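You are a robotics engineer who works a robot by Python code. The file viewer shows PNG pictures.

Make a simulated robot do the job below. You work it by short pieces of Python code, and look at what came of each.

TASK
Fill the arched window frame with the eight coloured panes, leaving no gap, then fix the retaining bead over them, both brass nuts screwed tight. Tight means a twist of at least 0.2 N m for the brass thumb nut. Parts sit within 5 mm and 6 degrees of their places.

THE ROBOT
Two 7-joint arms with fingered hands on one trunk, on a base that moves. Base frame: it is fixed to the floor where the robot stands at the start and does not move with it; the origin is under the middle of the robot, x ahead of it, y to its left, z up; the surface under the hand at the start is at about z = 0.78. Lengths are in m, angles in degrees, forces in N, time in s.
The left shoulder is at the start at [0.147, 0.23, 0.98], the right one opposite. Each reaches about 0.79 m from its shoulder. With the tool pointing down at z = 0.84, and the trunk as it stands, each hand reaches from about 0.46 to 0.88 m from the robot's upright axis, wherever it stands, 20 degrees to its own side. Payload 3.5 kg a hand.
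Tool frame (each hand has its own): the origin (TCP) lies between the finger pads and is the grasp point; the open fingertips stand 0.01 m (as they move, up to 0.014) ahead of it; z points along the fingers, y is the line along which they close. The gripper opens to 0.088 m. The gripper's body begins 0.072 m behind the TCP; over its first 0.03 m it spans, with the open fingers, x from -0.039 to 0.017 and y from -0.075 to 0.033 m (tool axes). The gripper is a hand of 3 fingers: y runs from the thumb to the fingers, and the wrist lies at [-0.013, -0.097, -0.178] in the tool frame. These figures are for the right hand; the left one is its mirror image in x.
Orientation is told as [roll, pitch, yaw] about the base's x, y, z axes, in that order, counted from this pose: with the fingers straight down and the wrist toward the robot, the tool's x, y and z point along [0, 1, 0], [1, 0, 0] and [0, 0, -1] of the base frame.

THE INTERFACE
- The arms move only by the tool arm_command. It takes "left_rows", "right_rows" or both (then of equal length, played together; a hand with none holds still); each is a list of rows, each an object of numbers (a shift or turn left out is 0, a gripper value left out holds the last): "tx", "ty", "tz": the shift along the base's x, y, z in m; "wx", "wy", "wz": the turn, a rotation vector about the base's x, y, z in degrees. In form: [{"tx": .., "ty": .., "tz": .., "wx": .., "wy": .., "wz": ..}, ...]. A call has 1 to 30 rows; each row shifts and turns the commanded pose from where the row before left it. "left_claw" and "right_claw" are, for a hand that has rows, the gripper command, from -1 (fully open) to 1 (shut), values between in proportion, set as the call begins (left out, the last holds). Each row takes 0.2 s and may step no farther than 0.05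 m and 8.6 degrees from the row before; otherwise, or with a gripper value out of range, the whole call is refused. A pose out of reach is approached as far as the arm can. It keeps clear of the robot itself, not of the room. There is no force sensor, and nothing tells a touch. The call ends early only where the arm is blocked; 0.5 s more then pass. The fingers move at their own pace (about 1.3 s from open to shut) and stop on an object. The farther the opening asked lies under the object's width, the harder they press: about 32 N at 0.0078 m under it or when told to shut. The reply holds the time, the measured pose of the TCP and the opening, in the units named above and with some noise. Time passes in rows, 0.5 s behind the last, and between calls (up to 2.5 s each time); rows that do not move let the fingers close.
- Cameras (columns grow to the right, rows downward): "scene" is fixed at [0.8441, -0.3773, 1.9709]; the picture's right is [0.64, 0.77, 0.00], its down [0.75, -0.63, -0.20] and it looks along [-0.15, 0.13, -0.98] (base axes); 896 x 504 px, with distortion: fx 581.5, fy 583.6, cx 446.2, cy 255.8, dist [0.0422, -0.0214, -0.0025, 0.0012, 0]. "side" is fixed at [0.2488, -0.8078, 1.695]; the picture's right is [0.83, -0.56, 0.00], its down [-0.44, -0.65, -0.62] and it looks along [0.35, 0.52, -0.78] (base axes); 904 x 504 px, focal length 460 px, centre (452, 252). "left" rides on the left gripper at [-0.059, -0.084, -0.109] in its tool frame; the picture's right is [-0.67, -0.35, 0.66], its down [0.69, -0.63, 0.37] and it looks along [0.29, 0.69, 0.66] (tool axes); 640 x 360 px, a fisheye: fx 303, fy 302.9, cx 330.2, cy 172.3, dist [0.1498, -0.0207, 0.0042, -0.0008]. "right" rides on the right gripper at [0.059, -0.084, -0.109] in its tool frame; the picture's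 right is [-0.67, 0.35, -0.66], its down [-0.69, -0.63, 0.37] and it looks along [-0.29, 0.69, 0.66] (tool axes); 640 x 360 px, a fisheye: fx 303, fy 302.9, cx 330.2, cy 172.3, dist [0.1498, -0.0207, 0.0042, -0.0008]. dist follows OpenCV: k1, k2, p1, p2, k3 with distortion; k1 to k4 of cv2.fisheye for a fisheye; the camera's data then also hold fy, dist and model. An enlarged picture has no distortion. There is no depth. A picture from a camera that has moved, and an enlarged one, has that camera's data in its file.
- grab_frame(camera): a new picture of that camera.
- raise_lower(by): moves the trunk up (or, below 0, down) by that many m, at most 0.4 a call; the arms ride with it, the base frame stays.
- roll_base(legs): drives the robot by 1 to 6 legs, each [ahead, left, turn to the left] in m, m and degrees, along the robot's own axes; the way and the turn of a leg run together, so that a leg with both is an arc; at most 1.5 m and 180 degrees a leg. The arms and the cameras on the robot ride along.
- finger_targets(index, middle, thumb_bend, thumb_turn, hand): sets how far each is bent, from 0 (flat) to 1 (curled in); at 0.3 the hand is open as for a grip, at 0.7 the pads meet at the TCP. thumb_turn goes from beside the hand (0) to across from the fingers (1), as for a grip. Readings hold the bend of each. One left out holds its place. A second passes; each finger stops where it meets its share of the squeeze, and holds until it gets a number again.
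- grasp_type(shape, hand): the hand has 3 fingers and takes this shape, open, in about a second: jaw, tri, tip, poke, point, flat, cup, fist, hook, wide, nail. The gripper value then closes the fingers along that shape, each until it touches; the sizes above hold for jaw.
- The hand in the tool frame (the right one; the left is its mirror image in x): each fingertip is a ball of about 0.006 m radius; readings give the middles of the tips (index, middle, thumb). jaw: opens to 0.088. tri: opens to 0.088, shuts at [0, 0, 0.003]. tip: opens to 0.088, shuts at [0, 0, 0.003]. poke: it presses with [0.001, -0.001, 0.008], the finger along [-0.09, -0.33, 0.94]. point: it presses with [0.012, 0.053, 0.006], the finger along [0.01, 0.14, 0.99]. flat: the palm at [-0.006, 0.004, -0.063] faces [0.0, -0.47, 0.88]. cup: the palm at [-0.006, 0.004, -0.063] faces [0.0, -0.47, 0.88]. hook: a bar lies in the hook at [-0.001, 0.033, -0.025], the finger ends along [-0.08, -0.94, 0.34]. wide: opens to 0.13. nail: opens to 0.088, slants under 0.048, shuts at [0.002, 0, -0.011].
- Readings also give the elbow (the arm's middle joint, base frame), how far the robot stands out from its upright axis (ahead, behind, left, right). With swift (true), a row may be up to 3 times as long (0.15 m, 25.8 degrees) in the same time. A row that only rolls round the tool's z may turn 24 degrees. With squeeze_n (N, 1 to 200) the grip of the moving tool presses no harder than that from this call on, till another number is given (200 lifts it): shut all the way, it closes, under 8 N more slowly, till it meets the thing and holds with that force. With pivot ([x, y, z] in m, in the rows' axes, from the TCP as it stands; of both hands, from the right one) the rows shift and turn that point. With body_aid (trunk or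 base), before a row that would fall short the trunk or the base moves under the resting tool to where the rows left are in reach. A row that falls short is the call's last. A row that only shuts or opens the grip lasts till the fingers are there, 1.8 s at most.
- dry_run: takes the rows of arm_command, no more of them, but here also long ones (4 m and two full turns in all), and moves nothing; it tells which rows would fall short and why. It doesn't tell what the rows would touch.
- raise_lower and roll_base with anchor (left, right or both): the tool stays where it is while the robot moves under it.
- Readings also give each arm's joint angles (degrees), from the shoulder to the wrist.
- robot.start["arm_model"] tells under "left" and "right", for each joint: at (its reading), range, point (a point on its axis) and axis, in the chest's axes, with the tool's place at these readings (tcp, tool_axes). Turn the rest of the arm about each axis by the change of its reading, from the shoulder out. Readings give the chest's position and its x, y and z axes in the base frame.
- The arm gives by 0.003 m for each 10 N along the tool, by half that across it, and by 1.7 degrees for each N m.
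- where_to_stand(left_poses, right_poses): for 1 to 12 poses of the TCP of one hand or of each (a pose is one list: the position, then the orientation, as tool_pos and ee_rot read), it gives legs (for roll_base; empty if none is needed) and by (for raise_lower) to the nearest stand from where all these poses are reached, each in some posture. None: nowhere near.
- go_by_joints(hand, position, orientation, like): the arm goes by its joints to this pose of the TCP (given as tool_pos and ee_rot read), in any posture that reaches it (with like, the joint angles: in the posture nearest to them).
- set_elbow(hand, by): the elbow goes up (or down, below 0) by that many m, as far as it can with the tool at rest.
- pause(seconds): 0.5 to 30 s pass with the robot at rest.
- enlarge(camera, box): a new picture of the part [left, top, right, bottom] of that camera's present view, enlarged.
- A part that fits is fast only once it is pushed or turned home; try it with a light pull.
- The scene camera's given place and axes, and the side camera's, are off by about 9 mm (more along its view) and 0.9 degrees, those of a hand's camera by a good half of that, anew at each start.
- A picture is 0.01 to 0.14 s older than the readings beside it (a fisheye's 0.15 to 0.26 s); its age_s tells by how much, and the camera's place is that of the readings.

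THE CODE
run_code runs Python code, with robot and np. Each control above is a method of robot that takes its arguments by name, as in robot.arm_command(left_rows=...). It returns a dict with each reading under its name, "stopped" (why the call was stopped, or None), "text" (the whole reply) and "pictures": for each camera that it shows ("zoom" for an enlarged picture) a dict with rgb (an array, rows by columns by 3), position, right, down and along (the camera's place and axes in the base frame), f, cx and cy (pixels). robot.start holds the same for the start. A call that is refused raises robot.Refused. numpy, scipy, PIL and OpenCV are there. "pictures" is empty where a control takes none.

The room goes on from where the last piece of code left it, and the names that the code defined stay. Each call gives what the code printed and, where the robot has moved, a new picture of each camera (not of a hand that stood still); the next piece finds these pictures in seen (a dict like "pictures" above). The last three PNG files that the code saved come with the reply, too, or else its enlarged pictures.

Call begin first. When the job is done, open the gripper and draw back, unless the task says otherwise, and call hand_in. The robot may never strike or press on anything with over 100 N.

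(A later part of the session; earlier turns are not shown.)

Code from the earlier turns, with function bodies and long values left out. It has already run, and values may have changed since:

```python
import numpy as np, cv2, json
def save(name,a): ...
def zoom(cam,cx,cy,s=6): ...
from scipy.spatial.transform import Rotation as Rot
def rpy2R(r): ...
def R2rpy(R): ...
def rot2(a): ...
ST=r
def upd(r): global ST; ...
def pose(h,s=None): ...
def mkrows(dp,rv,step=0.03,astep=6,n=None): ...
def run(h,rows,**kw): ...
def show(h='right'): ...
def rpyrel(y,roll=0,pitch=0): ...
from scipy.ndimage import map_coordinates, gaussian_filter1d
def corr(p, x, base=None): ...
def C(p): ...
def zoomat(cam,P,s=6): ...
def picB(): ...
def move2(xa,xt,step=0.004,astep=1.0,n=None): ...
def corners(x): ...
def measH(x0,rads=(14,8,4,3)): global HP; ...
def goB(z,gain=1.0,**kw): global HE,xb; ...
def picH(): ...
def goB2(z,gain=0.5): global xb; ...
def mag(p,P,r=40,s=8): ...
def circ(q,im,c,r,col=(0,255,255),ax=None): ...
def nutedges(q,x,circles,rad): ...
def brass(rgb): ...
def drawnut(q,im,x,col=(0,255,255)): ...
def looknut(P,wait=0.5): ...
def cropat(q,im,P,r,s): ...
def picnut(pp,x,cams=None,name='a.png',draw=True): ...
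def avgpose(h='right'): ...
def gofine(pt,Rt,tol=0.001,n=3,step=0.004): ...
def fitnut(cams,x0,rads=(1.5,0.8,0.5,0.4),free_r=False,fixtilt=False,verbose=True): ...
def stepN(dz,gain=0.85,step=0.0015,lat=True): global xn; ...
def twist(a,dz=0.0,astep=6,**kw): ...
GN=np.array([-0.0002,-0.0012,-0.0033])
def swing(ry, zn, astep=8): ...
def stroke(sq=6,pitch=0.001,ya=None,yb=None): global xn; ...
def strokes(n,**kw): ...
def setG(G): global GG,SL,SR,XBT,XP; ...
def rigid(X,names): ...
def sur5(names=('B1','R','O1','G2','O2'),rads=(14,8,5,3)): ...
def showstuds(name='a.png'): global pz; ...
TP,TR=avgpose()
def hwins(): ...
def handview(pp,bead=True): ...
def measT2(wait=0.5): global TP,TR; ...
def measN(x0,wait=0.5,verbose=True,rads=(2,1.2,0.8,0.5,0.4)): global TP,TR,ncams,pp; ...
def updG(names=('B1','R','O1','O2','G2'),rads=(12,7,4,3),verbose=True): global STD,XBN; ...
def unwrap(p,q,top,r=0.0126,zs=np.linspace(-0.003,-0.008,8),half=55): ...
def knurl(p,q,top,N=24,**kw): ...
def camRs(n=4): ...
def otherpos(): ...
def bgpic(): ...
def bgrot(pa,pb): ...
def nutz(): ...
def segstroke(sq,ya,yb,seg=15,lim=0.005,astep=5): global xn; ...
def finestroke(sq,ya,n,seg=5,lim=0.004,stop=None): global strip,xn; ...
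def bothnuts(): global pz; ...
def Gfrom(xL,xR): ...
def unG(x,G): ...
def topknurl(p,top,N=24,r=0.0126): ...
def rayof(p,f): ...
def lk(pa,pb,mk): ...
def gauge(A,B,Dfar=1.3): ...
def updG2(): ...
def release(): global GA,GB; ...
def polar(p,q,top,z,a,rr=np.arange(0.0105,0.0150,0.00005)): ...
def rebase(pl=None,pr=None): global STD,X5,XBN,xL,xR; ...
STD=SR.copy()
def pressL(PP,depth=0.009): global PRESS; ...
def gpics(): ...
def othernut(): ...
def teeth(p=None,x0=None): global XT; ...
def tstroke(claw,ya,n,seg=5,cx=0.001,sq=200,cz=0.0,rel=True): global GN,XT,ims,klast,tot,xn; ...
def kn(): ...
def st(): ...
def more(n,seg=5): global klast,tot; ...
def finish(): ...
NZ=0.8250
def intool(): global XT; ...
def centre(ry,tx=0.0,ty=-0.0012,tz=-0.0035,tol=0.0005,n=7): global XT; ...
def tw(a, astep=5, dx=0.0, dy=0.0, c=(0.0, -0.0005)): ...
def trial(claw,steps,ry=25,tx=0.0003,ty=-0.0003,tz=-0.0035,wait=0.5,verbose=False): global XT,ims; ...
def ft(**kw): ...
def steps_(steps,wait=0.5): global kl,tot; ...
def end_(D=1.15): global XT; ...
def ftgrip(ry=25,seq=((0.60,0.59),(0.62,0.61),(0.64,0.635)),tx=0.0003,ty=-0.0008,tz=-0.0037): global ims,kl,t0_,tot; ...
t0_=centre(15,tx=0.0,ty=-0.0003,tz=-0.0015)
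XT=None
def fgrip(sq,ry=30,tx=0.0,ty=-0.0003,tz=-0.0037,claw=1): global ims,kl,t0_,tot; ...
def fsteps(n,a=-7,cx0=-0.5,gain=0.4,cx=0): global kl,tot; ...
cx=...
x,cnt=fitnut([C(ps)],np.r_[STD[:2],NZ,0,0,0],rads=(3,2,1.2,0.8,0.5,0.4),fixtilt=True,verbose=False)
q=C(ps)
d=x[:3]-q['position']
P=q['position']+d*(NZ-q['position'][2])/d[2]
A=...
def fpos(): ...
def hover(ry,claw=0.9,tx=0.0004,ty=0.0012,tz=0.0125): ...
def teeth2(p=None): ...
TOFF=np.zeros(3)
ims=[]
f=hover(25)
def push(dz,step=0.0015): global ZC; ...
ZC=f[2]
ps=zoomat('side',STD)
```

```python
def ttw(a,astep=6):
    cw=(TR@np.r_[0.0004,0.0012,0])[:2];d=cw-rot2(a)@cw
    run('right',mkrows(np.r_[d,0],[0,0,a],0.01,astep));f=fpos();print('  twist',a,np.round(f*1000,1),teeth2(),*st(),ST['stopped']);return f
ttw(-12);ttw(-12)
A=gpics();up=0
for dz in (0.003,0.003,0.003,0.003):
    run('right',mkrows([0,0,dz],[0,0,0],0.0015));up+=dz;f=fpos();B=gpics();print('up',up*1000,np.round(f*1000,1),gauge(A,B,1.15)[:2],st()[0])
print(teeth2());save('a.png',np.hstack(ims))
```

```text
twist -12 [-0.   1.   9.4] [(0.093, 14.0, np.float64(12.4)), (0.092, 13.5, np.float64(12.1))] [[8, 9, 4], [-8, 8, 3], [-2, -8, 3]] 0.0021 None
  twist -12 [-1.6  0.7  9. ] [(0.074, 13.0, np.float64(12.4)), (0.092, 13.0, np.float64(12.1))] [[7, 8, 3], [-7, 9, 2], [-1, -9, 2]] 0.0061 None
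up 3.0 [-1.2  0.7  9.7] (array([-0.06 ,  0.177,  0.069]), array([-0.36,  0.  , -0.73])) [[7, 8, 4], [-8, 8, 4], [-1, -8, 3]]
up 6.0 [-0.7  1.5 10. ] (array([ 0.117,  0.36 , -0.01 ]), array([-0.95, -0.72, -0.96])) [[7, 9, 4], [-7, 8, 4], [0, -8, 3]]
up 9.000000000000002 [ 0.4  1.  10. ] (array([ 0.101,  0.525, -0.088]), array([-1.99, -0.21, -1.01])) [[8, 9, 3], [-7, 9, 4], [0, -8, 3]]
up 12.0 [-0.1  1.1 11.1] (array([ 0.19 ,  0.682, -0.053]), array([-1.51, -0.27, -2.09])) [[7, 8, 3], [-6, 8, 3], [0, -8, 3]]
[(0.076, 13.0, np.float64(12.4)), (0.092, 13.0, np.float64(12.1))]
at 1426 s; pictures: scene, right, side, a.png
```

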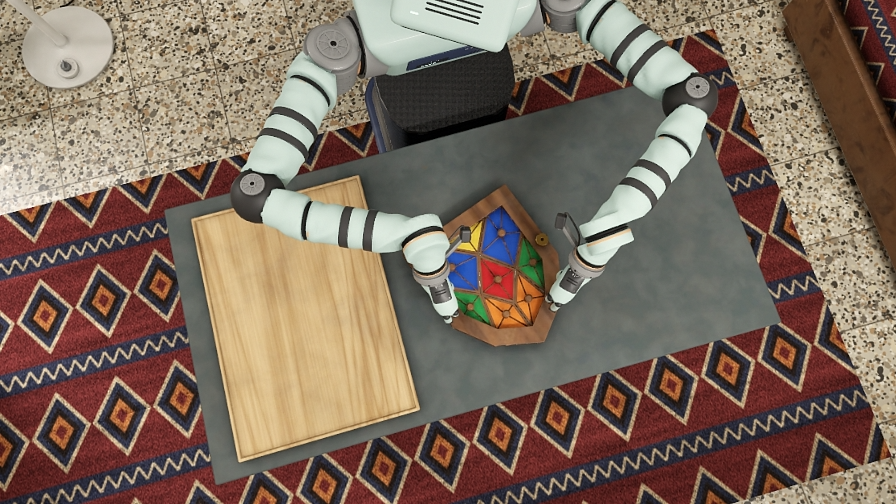

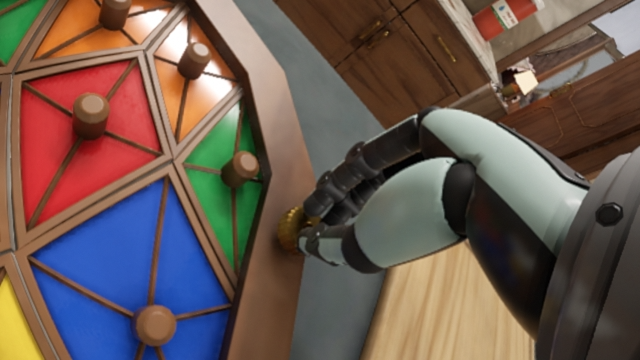

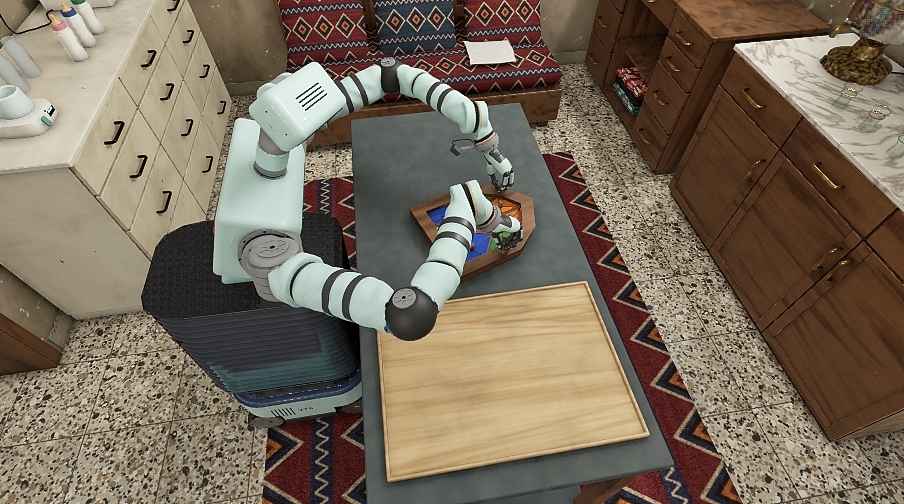

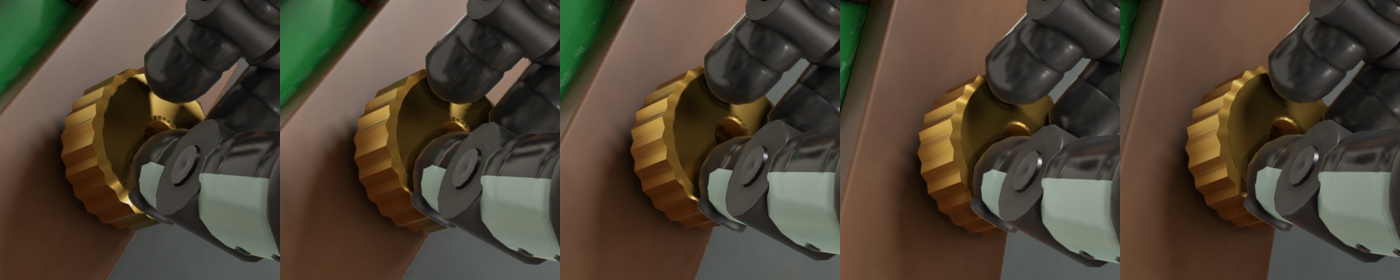

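```python
def hover(ry,claw=0.9,tx=0.0004,ty=0.0012,tz=0.013,tilt=0.0):
    Rg=rpy2R(rpyrel(ry))@Rot.from_rotvec([tilt,0,0],degrees=True).as_matrix();pt=np.r_[STD[:2],NZ]-Rg@np.array([tx,ty,tz+0.003])
    measT2();run('right',mkrows(pt-TP,Rot.from_matrix(Rg@TR.T).as_rotvec(degrees=True),0.005,8))
    run('right',[dict(tx=0)]*3,right_claw=claw,squeeze_n=200)
    for i in range(6):
        f=fpos();e=f-[tx,ty,tz];print('  nut in tool',np.round(f*1000,1))
        if np.abs(e[:2]).max()<0.0006 and abs(e[2])<0.0012:break
        run('right',mkrows(TR@e*0.8,[0,0,0],0.002))
    print(*st(),'tip heights',np.round([(TP+TR@np.array(t))[2]*1000-NZ*1000 for t in ST['right_fingertips']],1));return f
run('right',mkrows([0,0,0.004],[0,0,0],0.002))
ims=[]
f=hover(25,tilt=-4,ty=0.0018);ZC=f[2]
A0=gpics()
push(ZC+0.001)
A1=gpics();print('loaded -> free, no twist',gauge(A1,A0,1.15)[:2])
ttw(-12);ttw(-12)
A=gpics();run('right',mkrows([0,0,0.013],[0,0,0],0.002));f=fpos();B=gpics();print('loaded -> free, twisted',np.round(f*1000,1),gauge(A,B,1.15)[:2])
print(teeth2());save('a.png',np.hstack(ims))
```

```text
nut in tool [ 0.1  2.1 16.3]
  nut in tool [ 0.3  2.  13.3]
[[7, 8, 3], [-6, 8, 3], [0, -8, 3]] 0.0035 tip heights [10.8 10.7  9.3]
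  asked -1.0 is 8.8 gives 9.8 mm [0.9 1.6] [[7, 8, 3], [-6, 8, 3], [0, -9, 2]] 0.0054 None
loaded -> free, no twist (array([0.   , 0.51 , 0.087]), array([ 0.51, -0.25, -4.43]))
  twist -12 [0.3 1.2 8.9] [(0.092, 14.0, np.float64(12.5)), (0.093, 13.5, np.float64(12.2))] [[7, 8, 3], [-7, 8, 2], [-2, -10, 2]] 0.005 None
  twist -12 [1.6 0.8 9. ] [(0.085, 13.0, np.float64(12.5)), (0.094, 13.0, np.float64(12.2))] [[8, 9, 3], [-7, 8, 3], [0, -9, 3]] 0.0042 None
loaded -> free, twisted [ 0.2 -0.3 13.8] (array([ 0.364,  0.445, -0.212]), array([ 1.29,  1.19, -4.62]))
[(0.08, 13.0, np.float64(12.4)), (0.094, 13.0, np.float64(12.1))]
at 1439 s; pictures: scene, right, side, a.png
```

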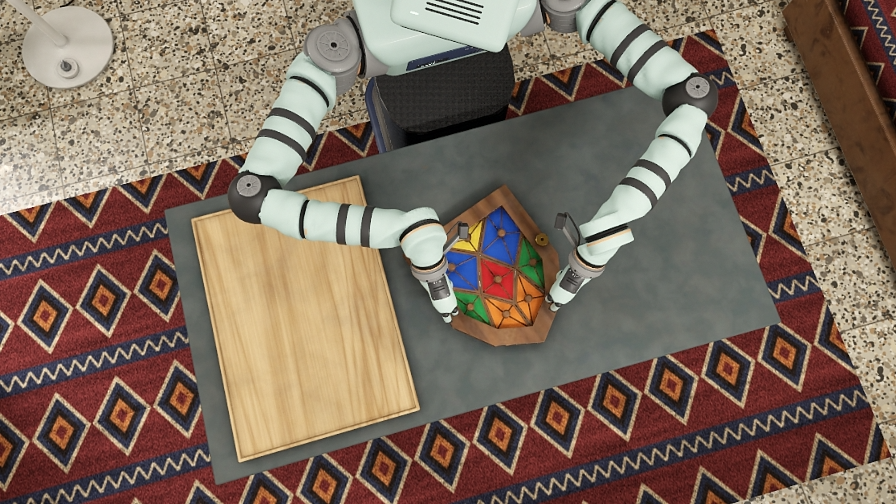

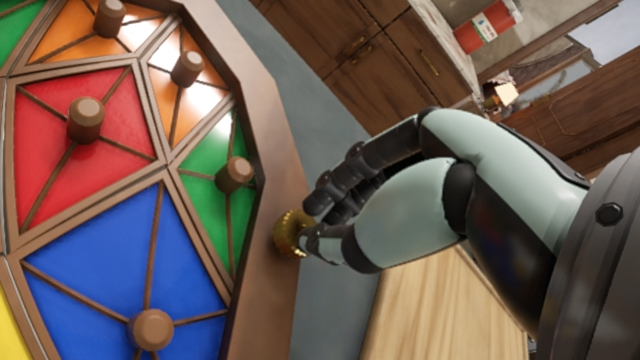

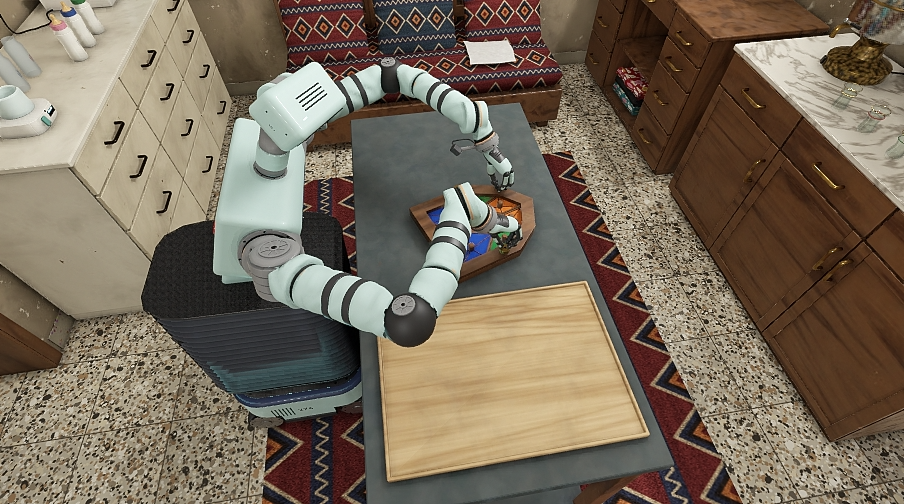

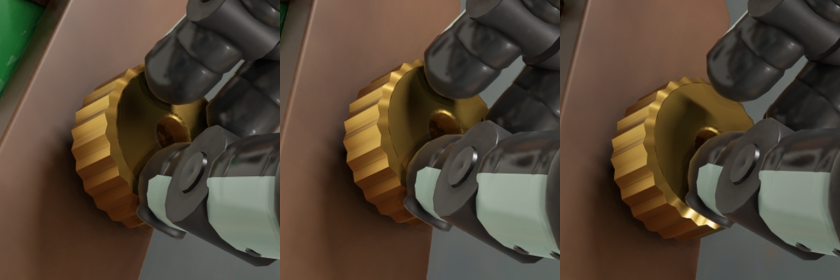

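```python
ims=[]
f=hover(28,tilt=-3.5,ty=0.0016,claw=0.89);ZC=f[2]
A0=gpics();print(teeth2())
push(ZC+0.001);push(0.004);f=push(0.004)
A1=gpics();print('loaded -> free, no twist',gauge(A1,A0,1.15)[:2])
for i in range(4):
    f=ttw(-9)
    if ST['stopped'] or np.hypot(f[0]-0.0004,f[1]-0.0014)>0.0025 or f[2]<0.0065: print('check');break
im=np.hstack(ims);save('a.png',im)
```

```text
nut in tool [ 1.   3.1 15.6]
  nut in tool [-0.5  1.2 13.6]
  nut in tool [ 0.1  2.7 13.2]
  nut in tool [-0.2  1.6 13.7]
[[7, 8, 3], [-7, 8, 3], [-1, -9, 3]] 0.0049 tip heights [10.8 11.4 10. ]
[(0.082, 14.5, np.float64(12.6)), (0.098, 13.0, np.float64(12.3))]
  asked -1.0 is 10.1 gives 11.1 mm [0.2 1.3] [[7, 8, 3], [-7, 8, 3], [0, -7, 2]] 0.006 None
  asked -5.0 is 10.3 gives 15.3 mm [-0.1  1.6] [[7, 8, 3], [-7, 8, 3], [0, -8, 3]] 0.0043 None
  asked -9.0 is 9.2 gives 18.2 mm [0.4 2.2] [[7, 8, 3], [-7, 8, 3], [0, -8, 2]] 0.008 None
loaded -> free, no twist (array([ 0.097,  0.214, -0.111]), array([ 0.51,  0.58, -4.37]))
  twist -9 [ 0.6  1.7 10.4] [(0.079, 14.5, np.float64(12.5)), (0.099, 13.5, np.float64(12.2))] [[7, 8, 3], [-7, 8, 3], [-1, -8, 2]] 0.0051 None
  twist -9 [1.6 1.4 8.7] [(0.09, 14.5, np.float64(12.5)), (0.096, 13.0, np.float64(12.2))] [[6, 7, 3], [-7, 8, 3], [-1, -10, 3]] 0.0041 None
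  twist -9 [0.8 0.7 8.8] [(0.085, 12.5, np.float64(12.5)), (0.094, 12.5, np.float64(12.1))] [[7, 7, 3], [-8, 8, 2], [-1, -10, 3]] 0.0053 None
  twist -9 [0.8 0.4 9. ] [(0.081, 12.0, np.float64(12.5)), (0.095, 12.0, np.float64(12.1))] [[7, 7, 4], [-8, 9, 3], [0, -9, 3]] 0.0037 None
at 1457 s; pictures: scene, right, side, a.png
```

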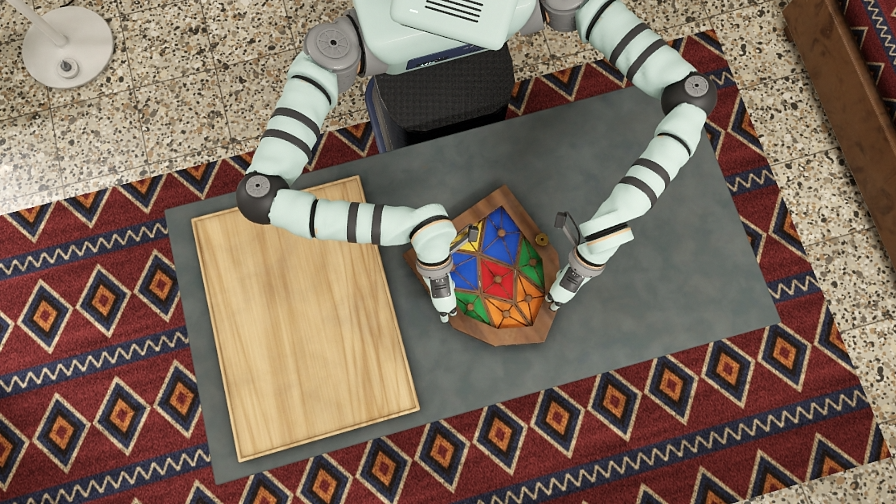

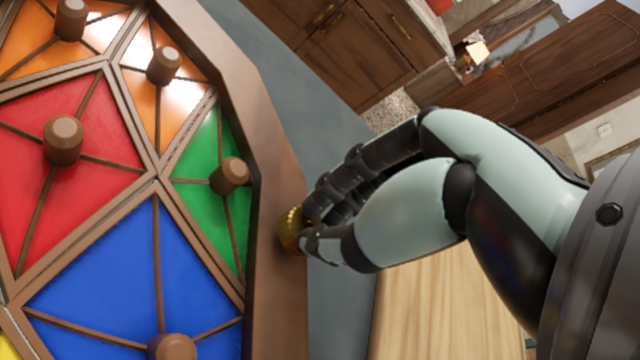

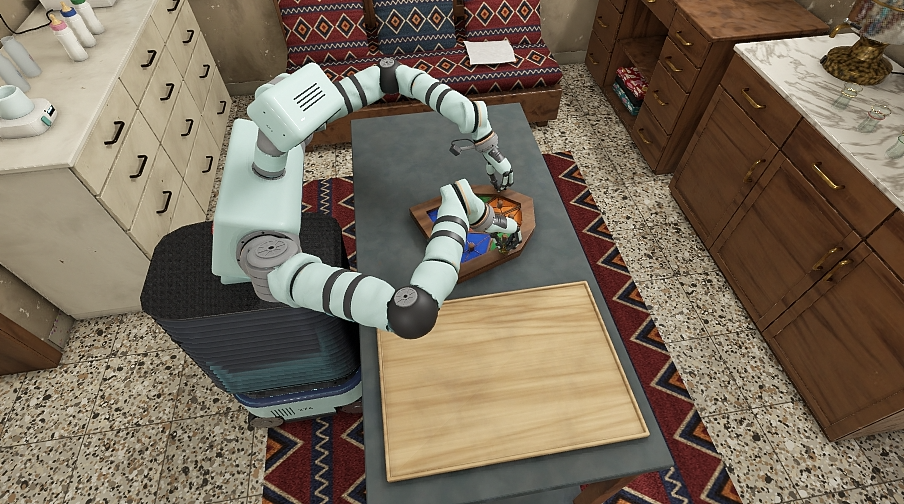

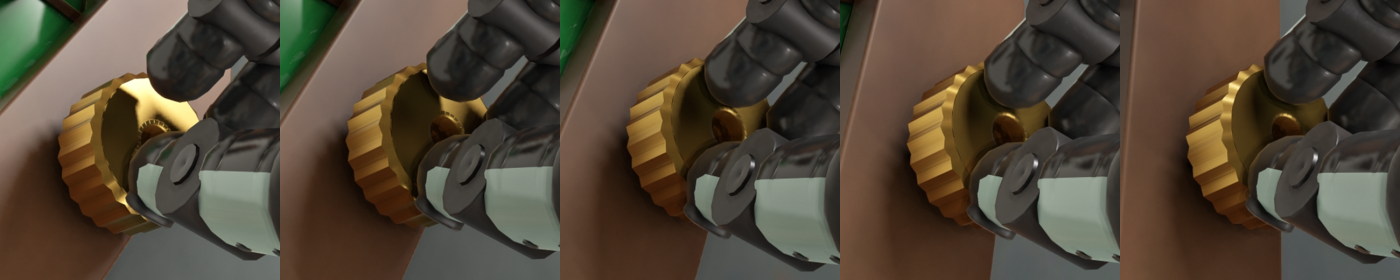

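```python
A=gpics();up=0
for dz in (0.006,0.006,0.006,0.004):
    run('right',mkrows([0,0,dz],[0,0,0],0.002));up+=dz;f=fpos();B=gpics();print('up',up*1000,np.round(f*1000,1),gauge(A,B,1.15)[:2],st()[0])
print(teeth2(),othernut());show('left');save('a.png',np.hstack(ims[-2:]))
```

```text
up 6.0 [1.  0.2 8.9] (array([ 0.05 ,  0.379, -0.048]), array([-0.27,  0.37,  0.05])) [[7, 9, 3], [-7, 8, 4], [1, -9, 3]]
up 12.0 [1.5 0.7 9. ] (array([ 0.529,  0.74 , -0.16 ]), array([-0.82, -0.09,  0.07])) [[7, 10, 4], [-7, 8, 3], [1, -9, 3]]
up 18.000000000000004 [0.5 0.9 9.6] (array([ 0.663,  1.   , -0.21 ]), array([ 0.2 , -0.22, -0.6 ])) [[7, 8, 3], [-7, 8, 3], [0, -8, 3]]
up 22.000000000000004 [ 1.4  0.5 13.6] (array([ 0.753,  1.064, -0.199]), array([-0.72,  0.4 , -4.29])) [[7, 8, 3], [-7, 8, 3], [0, -9, 3]]
[(0.078, 12.5, np.float64(12.4)), (0.095, 12.5, np.float64(12.1))] [0.1 0.4]
left [0.8546, -0.1144, 0.8161] [-0.1, -0.3, -68.9] w 0.0037 q [109.3, 55.6, -76.1, 86.4, 104.9, -60.9, 29.1] el [0.7454, 0.2588, 0.9953] base [0.2091, 0.0995, -24.0] t 1463.1
at 1463 s; pictures: scene, right, side, a.png
```

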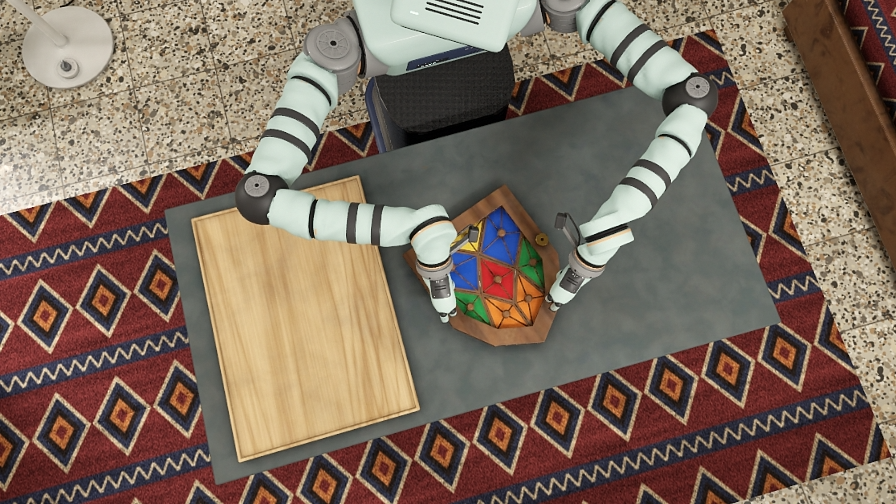

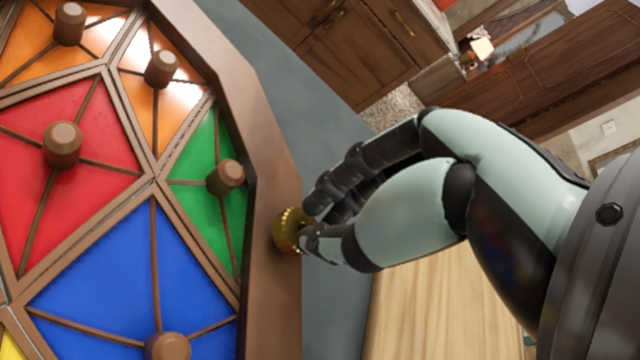

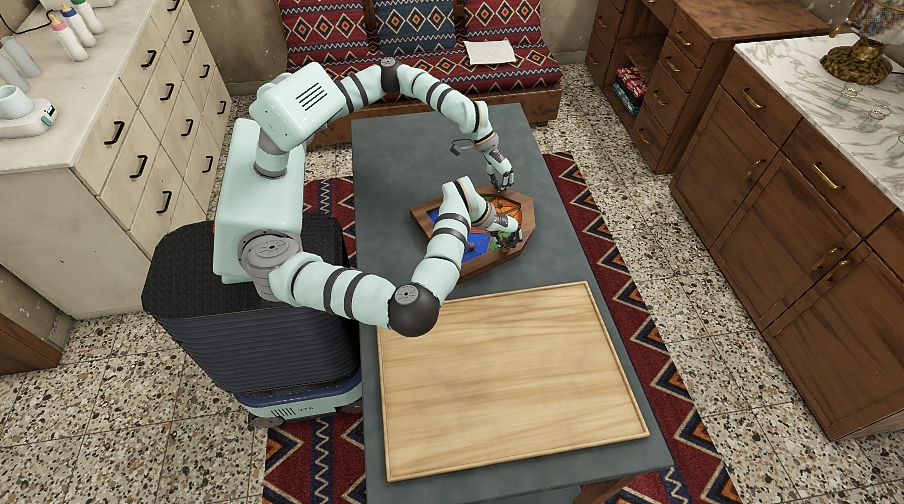

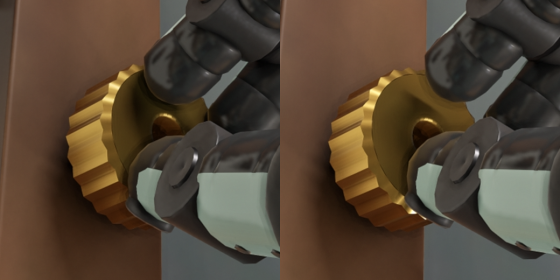

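```python
def brisk(sq,ry=25,rows=(-12,-12),tx=0.0002,ty=0.0,tz=-0.0037):
    global t0_,ims
    t0_=centre(ry,tx=tx,ty=ty,tz=tz,tol=0.0004);ims=[]
    y0=R2rpy(camRs(1)[0].as_matrix())[2]
    # pure rolls about the tool's own axis
    zt=pose('right')[1][:,2]
    rr=[dict(tx=0)]+[dict(wz=float(a)) for a in rows]
    run('right',rr,right_claw=1,squeeze_n=sq)
    y1=R2rpy(camRs(1)[0].as_matrix())[2];y1b=ST['right_ee_rot'][2];s1=st();p=zoom('right',315,225,6)
    run('right',[dict(tx=0)],right_claw=0.12);upd(robot.pause(seconds=0.5))
    y2=R2rpy(camRs(1)[0].as_matrix())[2];y2b=ST['right_ee_rot'][2]
    print('teeth before',t0_[:2],'lag',round(y1-y2,2),round(y1b-y2b,2),*s1,'other nut',othernut())
    return p
run('right',[dict(tx=0)]*2,right_claw=0.12)
measT2()
Rg=rpy2R(rpyrel(25));pt=np.r_[STD[:2],NZ]-Rg@GN
run('right',mkrows(pt-TP+[0,0,0.018],Rot.from_matrix(Rg@TR.T).as_rotvec(degrees=True),0.005,8));measT2()
run('right',mkrows(pt-TP,[0,0,0],0.004));measT2()
ps=[]
for i in range(2): ps.append(brisk(25,rows=(-8.5,-8.5,-8.5)))
t=centre(25,tol=0.002);print(t[:3])
save('a.png',np.hstack([p['rgb'][::2,::2] for p in ps]))
```

```text
nut in tool [ 0.3  0.5 -3.4] by frame [-0.2 -1.  -3.4] (12.25, 10.75, 0.085)
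teeth before (12.25, 10.75) lag 0.14 0.1 [[8, 10, 2], [-10, 14, 5], [-3, -16, 3]] 0.016 other nut [0.1 0.4]
  nut in tool [-0.2  0.5 -3.1] by frame [-0.8 -0.9 -3.1] (11.5, 10.75, 0.09)
teeth before (11.5, 10.75) lag 0.11 0.3 [[7, 10, 3], [-6, 16, 3], [-3, -15, 2]] 0.0139 other nut [0.1 0.4]
  nut in tool [-0.6  0.9 -3. ] by frame [-1. -1. -3.] (11.0, 11.5, 0.085)
  nut in tool [-0.7 -0.6 -3.7] by frame [-1.2 -2.3 -3.7] (11.5, 11.25, 0.085)
(11.5, 11.25, 0.085)
at 1492 s; pictures: scene, right, side, a.png
```

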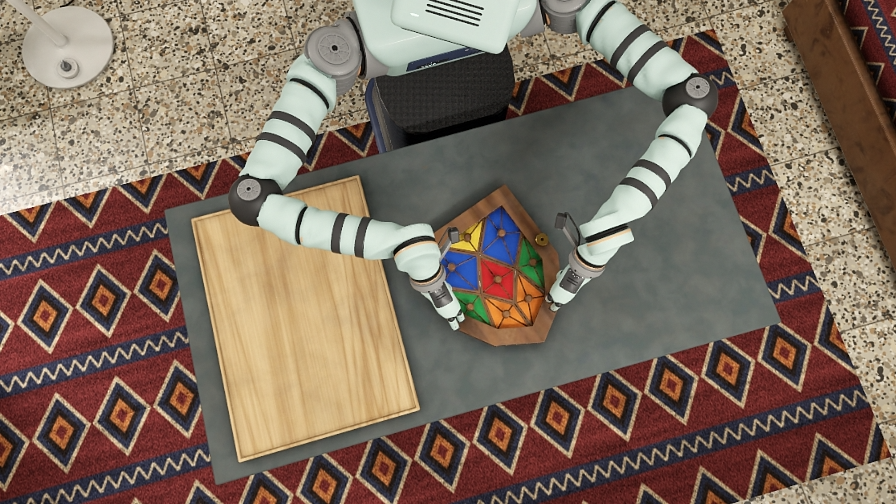

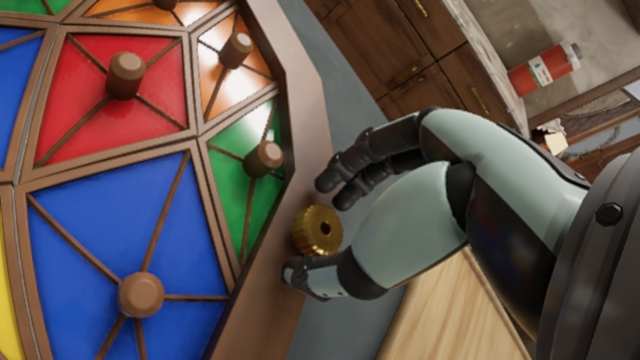

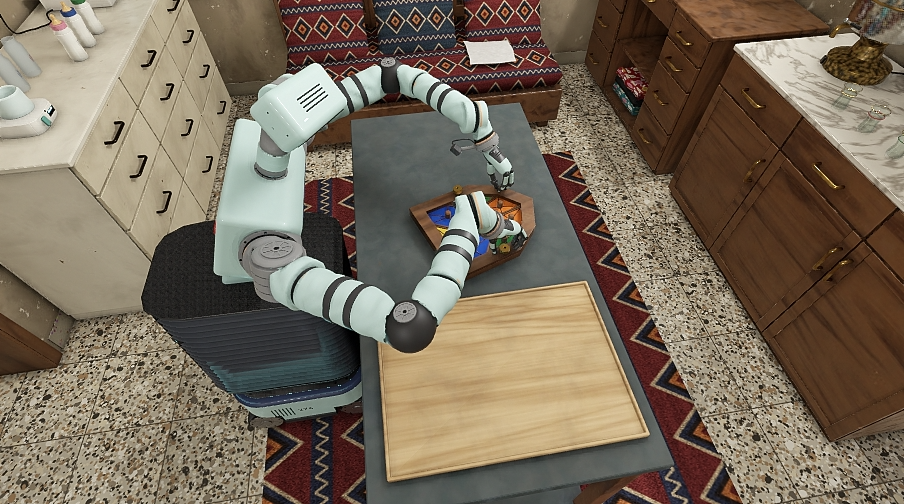

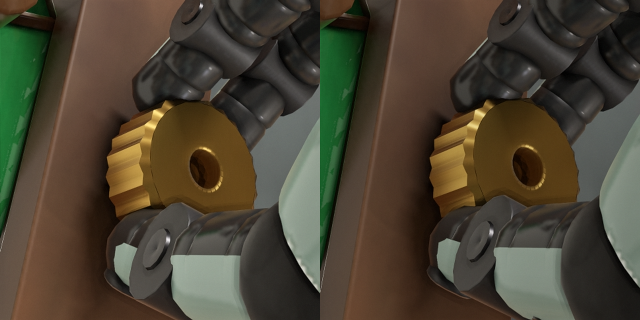

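```python
def longstroke(sq,ry=45,tot_=56,astep=7,tx=0.0002,ty=0.0,tz=-0.0037,dx=-0.001,D=1.15,claw=1):
    global t0_,ims,XT
    t0_=centre(ry,tx=tx,ty=ty,tz=tz,tol=0.0004);ims=[]
    n=int(round(tot_/astep));rows=[dict(tx=0)];c=(TR@np.r_[0,-0.0012,0])[:2];ex=(TR@[1,0,0])[:2];off=np.zeros(2)
    for i in range(n):
        Rz=rot2(-astep*(i+1));o=c-Rz@c+Rz@ex*dx*min(1,(i+1)*astep/20);d=o-off;off=o
        rows.append(dict(tx=d[0],ty=d[1],wz=-astep))
    rows+= [dict(wz=-1.0),dict(wz=-0.3)]
    run('right',rows,right_claw=claw,squeeze_n=sq)
    A0=gpics();s0=st();upd(robot.pause(seconds=0.5));k=kn();A=gpics();s1=st()
    run('right',[dict(tx=0)]*2,right_claw=0.12);upd(robot.pause(seconds=0.5));B=gpics();measT2()
    g0=gauge(A0,B,D);g=gauge(A,B,D)
    XT=None;m,f,t=intool();ims.append(cv2.resize(t[4]['rgb'][60:580,40:560],(280,280),interpolation=cv2.INTER_AREA))
    print(' at end',g0[:2],*s0);print(' 0.5 s later',g[:2],*s1,k[3],'torque %.2f'%(-g[0][2]/1.7));print(' teeth before/after',t0_[:2],t[:2],'other nut',othernut())
    save('a.png',np.hstack(ims));return g
longstroke(24)
```

```text
no nut
  nut in tool [ 1.1  0.5 -3.3] by frame [-0.7 -1.2 -3.3] (4.5, 3.0, 0.036)
no nut
  nut in tool [ 0.1  0.3 -4.6] by frame [-1.3 -1.1 -4.6] (0.5, 0.25, 0.046)
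 at end (array([ 0.108, -0.048, -0.924]), array([ 0.14, -0.01, -0.7 ])) [[10, 12, 3], [-9, 13, 2], [-3, -15, 2]] 0.0149
 0.5 s later (array([ 0.067,  0.047, -0.293]), array([ 0.47, -0.13, -0.65])) [[4, 14, 3], [-9, 14, 3], [-3, -15, 2]] 0.0159 [ 1.5  1.8 -3.9] torque 0.17
 teeth before/after (0.5, 0.25) (1.5, 1.75) other nut [0.1 0.3]
at 1504 s; pictures: scene, right, side, a.png
```

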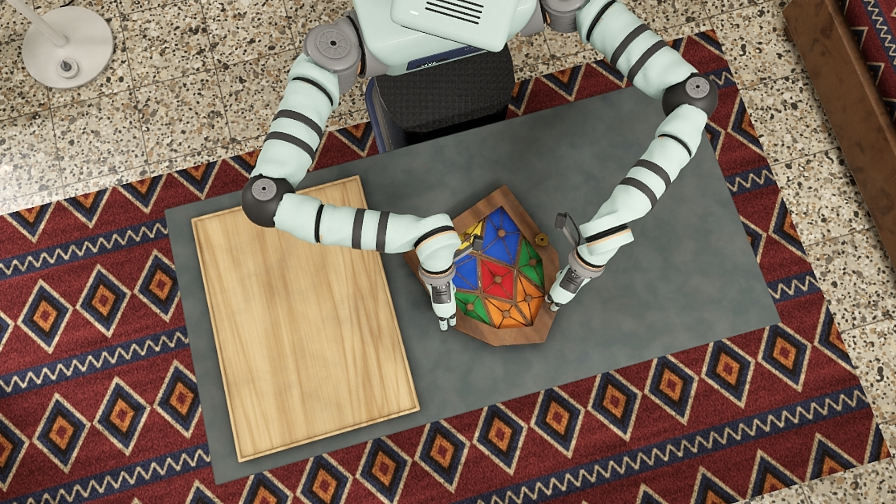

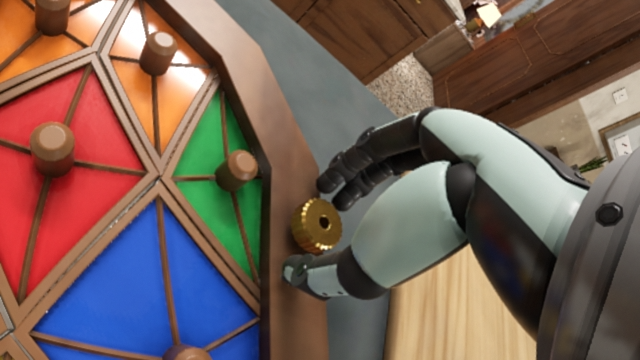

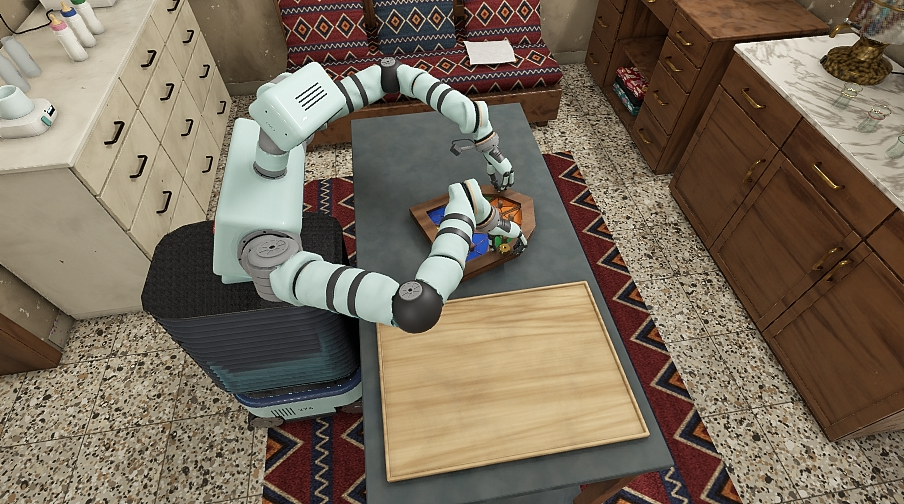

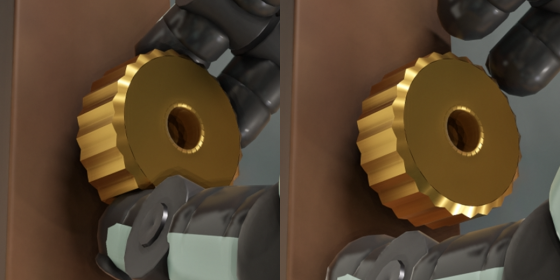

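```python
def freeair(ry=45,tot_=56,astep=7,n_=2):
    out=[]
    for j in range(n_):
        Rg=rpy2R(rpyrel(ry));p,R=pose('right')
        run('right',mkrows([0,0,0],Rot.from_matrix(Rg@R.T).as_rotvec(degrees=True),0.01,8))
        run('right',[dict(wz=-astep)]*int(round(tot_/astep))+[dict(wz=-1.0),dict(wz=-0.3)])
        A0=gpics();upd(robot.pause(seconds=1.0));B=gpics();out.append((A0[0].get('age_s'),bgrot(A0[0],B[0])[0]))
    return out
run('right',mkrows([0,0,0.025],[0,0,0],0.005))
print(freeair(n_=3))
measT2()
Rg=rpy2R(rpyrel(35));pt=np.r_[STD[:2],NZ]-Rg@GN
run('right',mkrows(pt-TP+[0,0,0.02],Rot.from_matrix(Rg@TR.T).as_rotvec(degrees=True),0.005,8));measT2()
run('right',mkrows(pt-TP,[0,0,0],0.004));measT2()
import types
_g=gpics
def gpics():
    r=_g();print('   age',r[0].get('age_s'),end='');return r
longstroke(24,ry=35)
gpics=_g
```

```text
[(0.202, array([-0.006,  0.036,  0.083])), (0.191, array([-0.031,  0.043,  0.132])), (0.198, array([-0.067,  0.107, -0.02 ]))]
  nut in tool [ 1.1  0.4 -3.4] by frame [ 0.2 -0.7 -3.4] (1.25, 0.5, 0.086)
  nut in tool [ 0.9 -0.3 -4.2] by frame [ 0.1 -1.4 -4.2] (1.25, 0.5, 0.087)
  nut in tool [ 0.1  0.  -3.2] by frame [-0.7 -1.3 -3.2] (1.5, 0.75, 0.088)
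   age 0.207   age 0.184   age 0.18 at end (array([ 0.153,  0.156, -0.106]), array([ 1.75, -1.19, -0.23])) [[9, 12, 3], [-8, 10, 1], [-6, -14, 1]] 0.0144
 0.5 s later (array([ 0.165,  0.145, -0.198]), array([ 1.86, -1.25, -0.23])) [[9, 14, 3], [-8, 10, 1], [-5, -15, 2]] 0.0145 [-105.7  168.9  208.4] torque 0.12
 teeth before/after (1.5, 0.75) (1.75, 1.25) other nut [0.1 0.3]
at 1536 s; pictures: scene, right, side, a.png
```

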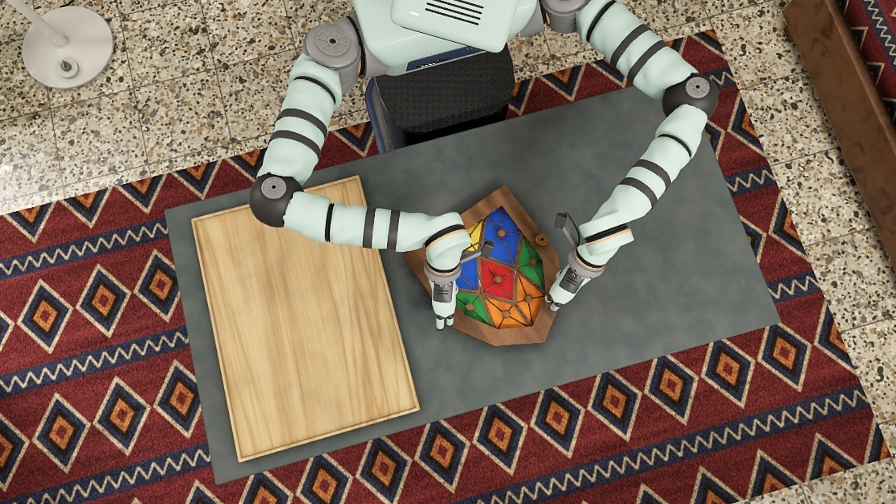

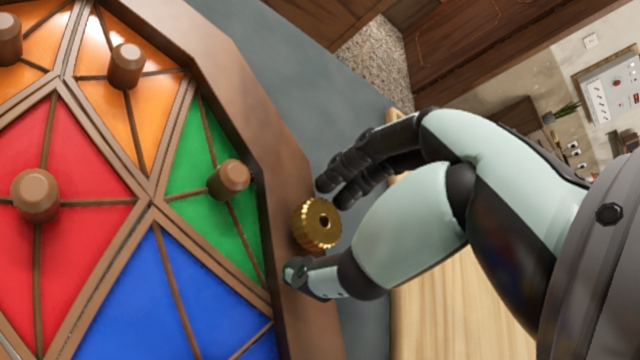

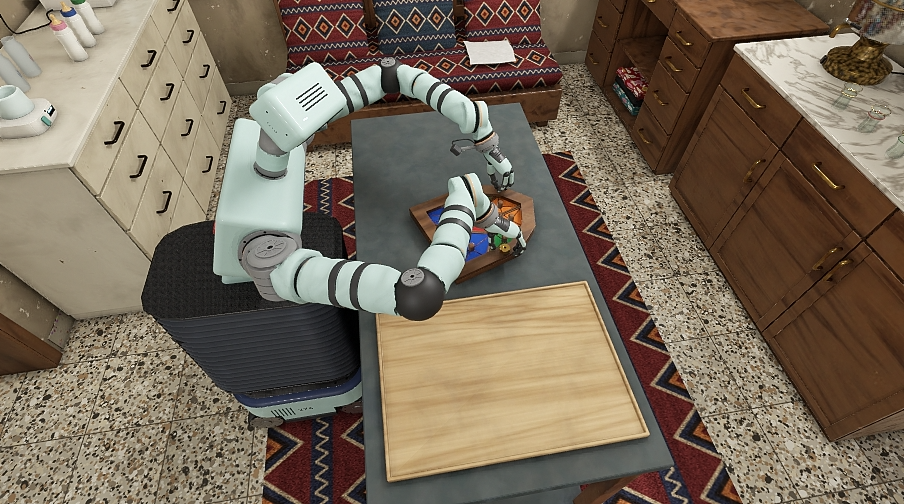

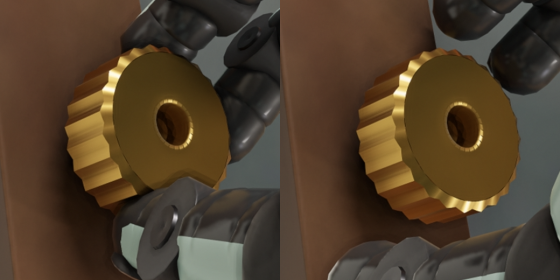

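```python
longstroke(24,ry=38,tot_=49,tx=-0.0001)
```

```text
nut in tool [ 1.   0.4 -3.6] by frame [-0.1 -0.7 -3.6] (2.0, 2.25, 0.079)
  nut in tool [-0.1  0.4 -3.2] by frame [-1.1 -0.7 -3.2] (1.75, 1.25, 0.084)
 at end (array([ 0.04 , -0.044, -0.743]), array([ 0.51, -0.62, -0.68])) [[7, 13, 3], [-5, 13, 2], [-6, -15, 1]] 0.0139
 0.5 s later (array([ 0.158,  0.116, -0.122]), array([ 1.5 , -0.89, -0.53])) [[9, 13, 3], [-5, 12, 3], [-5, -14, 1]] 0.0137 [ 2.5  1.1 -3.2] torque 0.07
 teeth before/after (1.75, 1.25) (1.5, 1.5) other nut [0.2 0.3]
at 1548 s; pictures: scene, right, side, a.png
```

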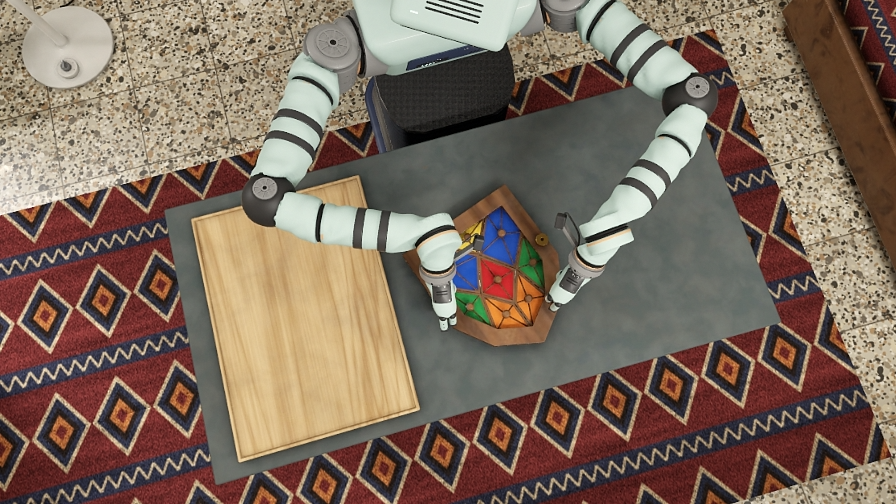

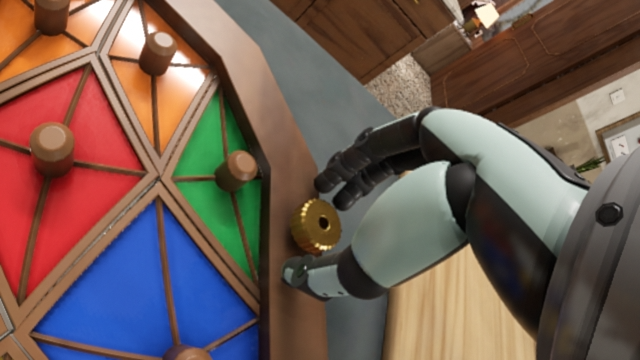

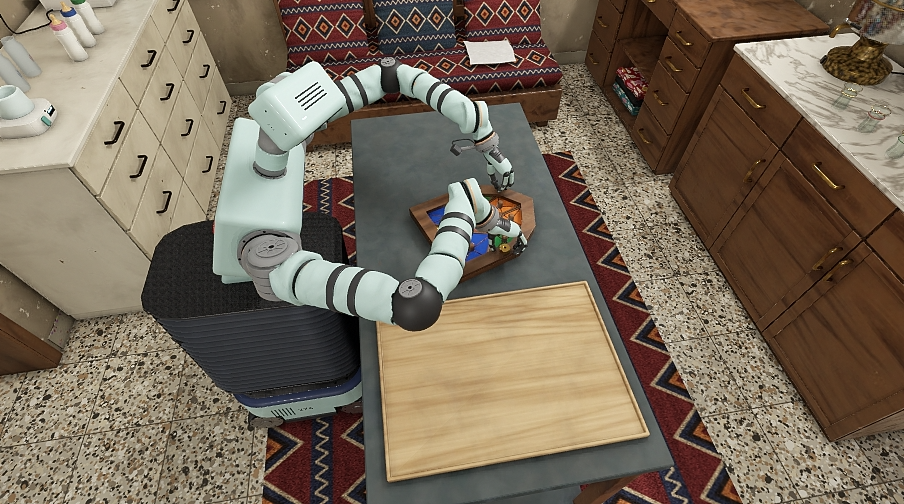

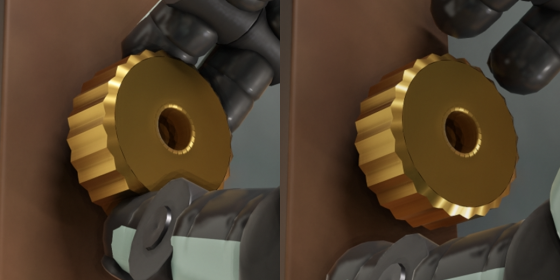

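```python
def strokerows(tot_,astep,dx=-0.001):
    n=int(round(tot_/astep));rows=[dict(tx=0)];c=(TR@np.r_[0,-0.0012,0])[:2];ex=(TR@[1,0,0])[:2];off=np.zeros(2)
    for i in range(n):
        Rz=rot2(-astep*(i+1));o=c-Rz@c+Rz@ex*dx*min(1,(i+1)*astep/20);d=o-off;off=o
        rows.append(dict(tx=d[0],ty=d[1],wz=-astep))
    return rows+[dict(wz=-1.0),dict(wz=-0.3)]
run('right',mkrows([0,0,0.025],[0,0,0],0.005))
for j in range(5):
    Rg=rpy2R(rpyrel(38));p,R=pose('right')
    run('right',mkrows(np.r_[STD[:2]-p[:2],0],Rot.from_matrix(Rg@R.T).as_rotvec(degrees=True),0.01,8),right_claw=0.12);TP,TR=avgpose()
    run('right',strokerows(49,7),right_claw=0.6,squeeze_n=24)
    A0=gpics();upd(robot.pause(seconds=0.5));A=gpics();run('right',[dict(tx=0)]*2,right_claw=0.12);upd(robot.pause(seconds=0.5));B=gpics()
    print(A0[0].get('age_s'),gauge(A0,B,1.15)[:2],gauge(A,B,1.15)[0])
save('a.png',B[1]['rgb'][::3,::3])
```

```text
0.207 (array([-0.087,  0.012, -0.585]), array([-0.37, -0.13, -0.28])) [ 0.005 -0.002  0.02 ]
0.2 (array([ 0.029, -0.025, -0.001]), array([-0.58,  0.1 , -0.24])) [ 0.006 -0.006  0.007]
0.192 (array([-0.022,  0.001,  0.125]), array([ 0.57, -0.56, -0.41])) [ 0.014 -0.007  0.01 ]
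0.201 (array([-0.049,  0.006,  0.12 ]), array([-0.31, -0.08,  0.58])) [ 0.003 -0.003  0.009]
0.193 (array([ 0.026, -0.011, -0.285]), array([-0.38,  0.05,  0.61])) [0.003 0.005 0.005]
at 1584 s; pictures: scene, right, side, a.png
```

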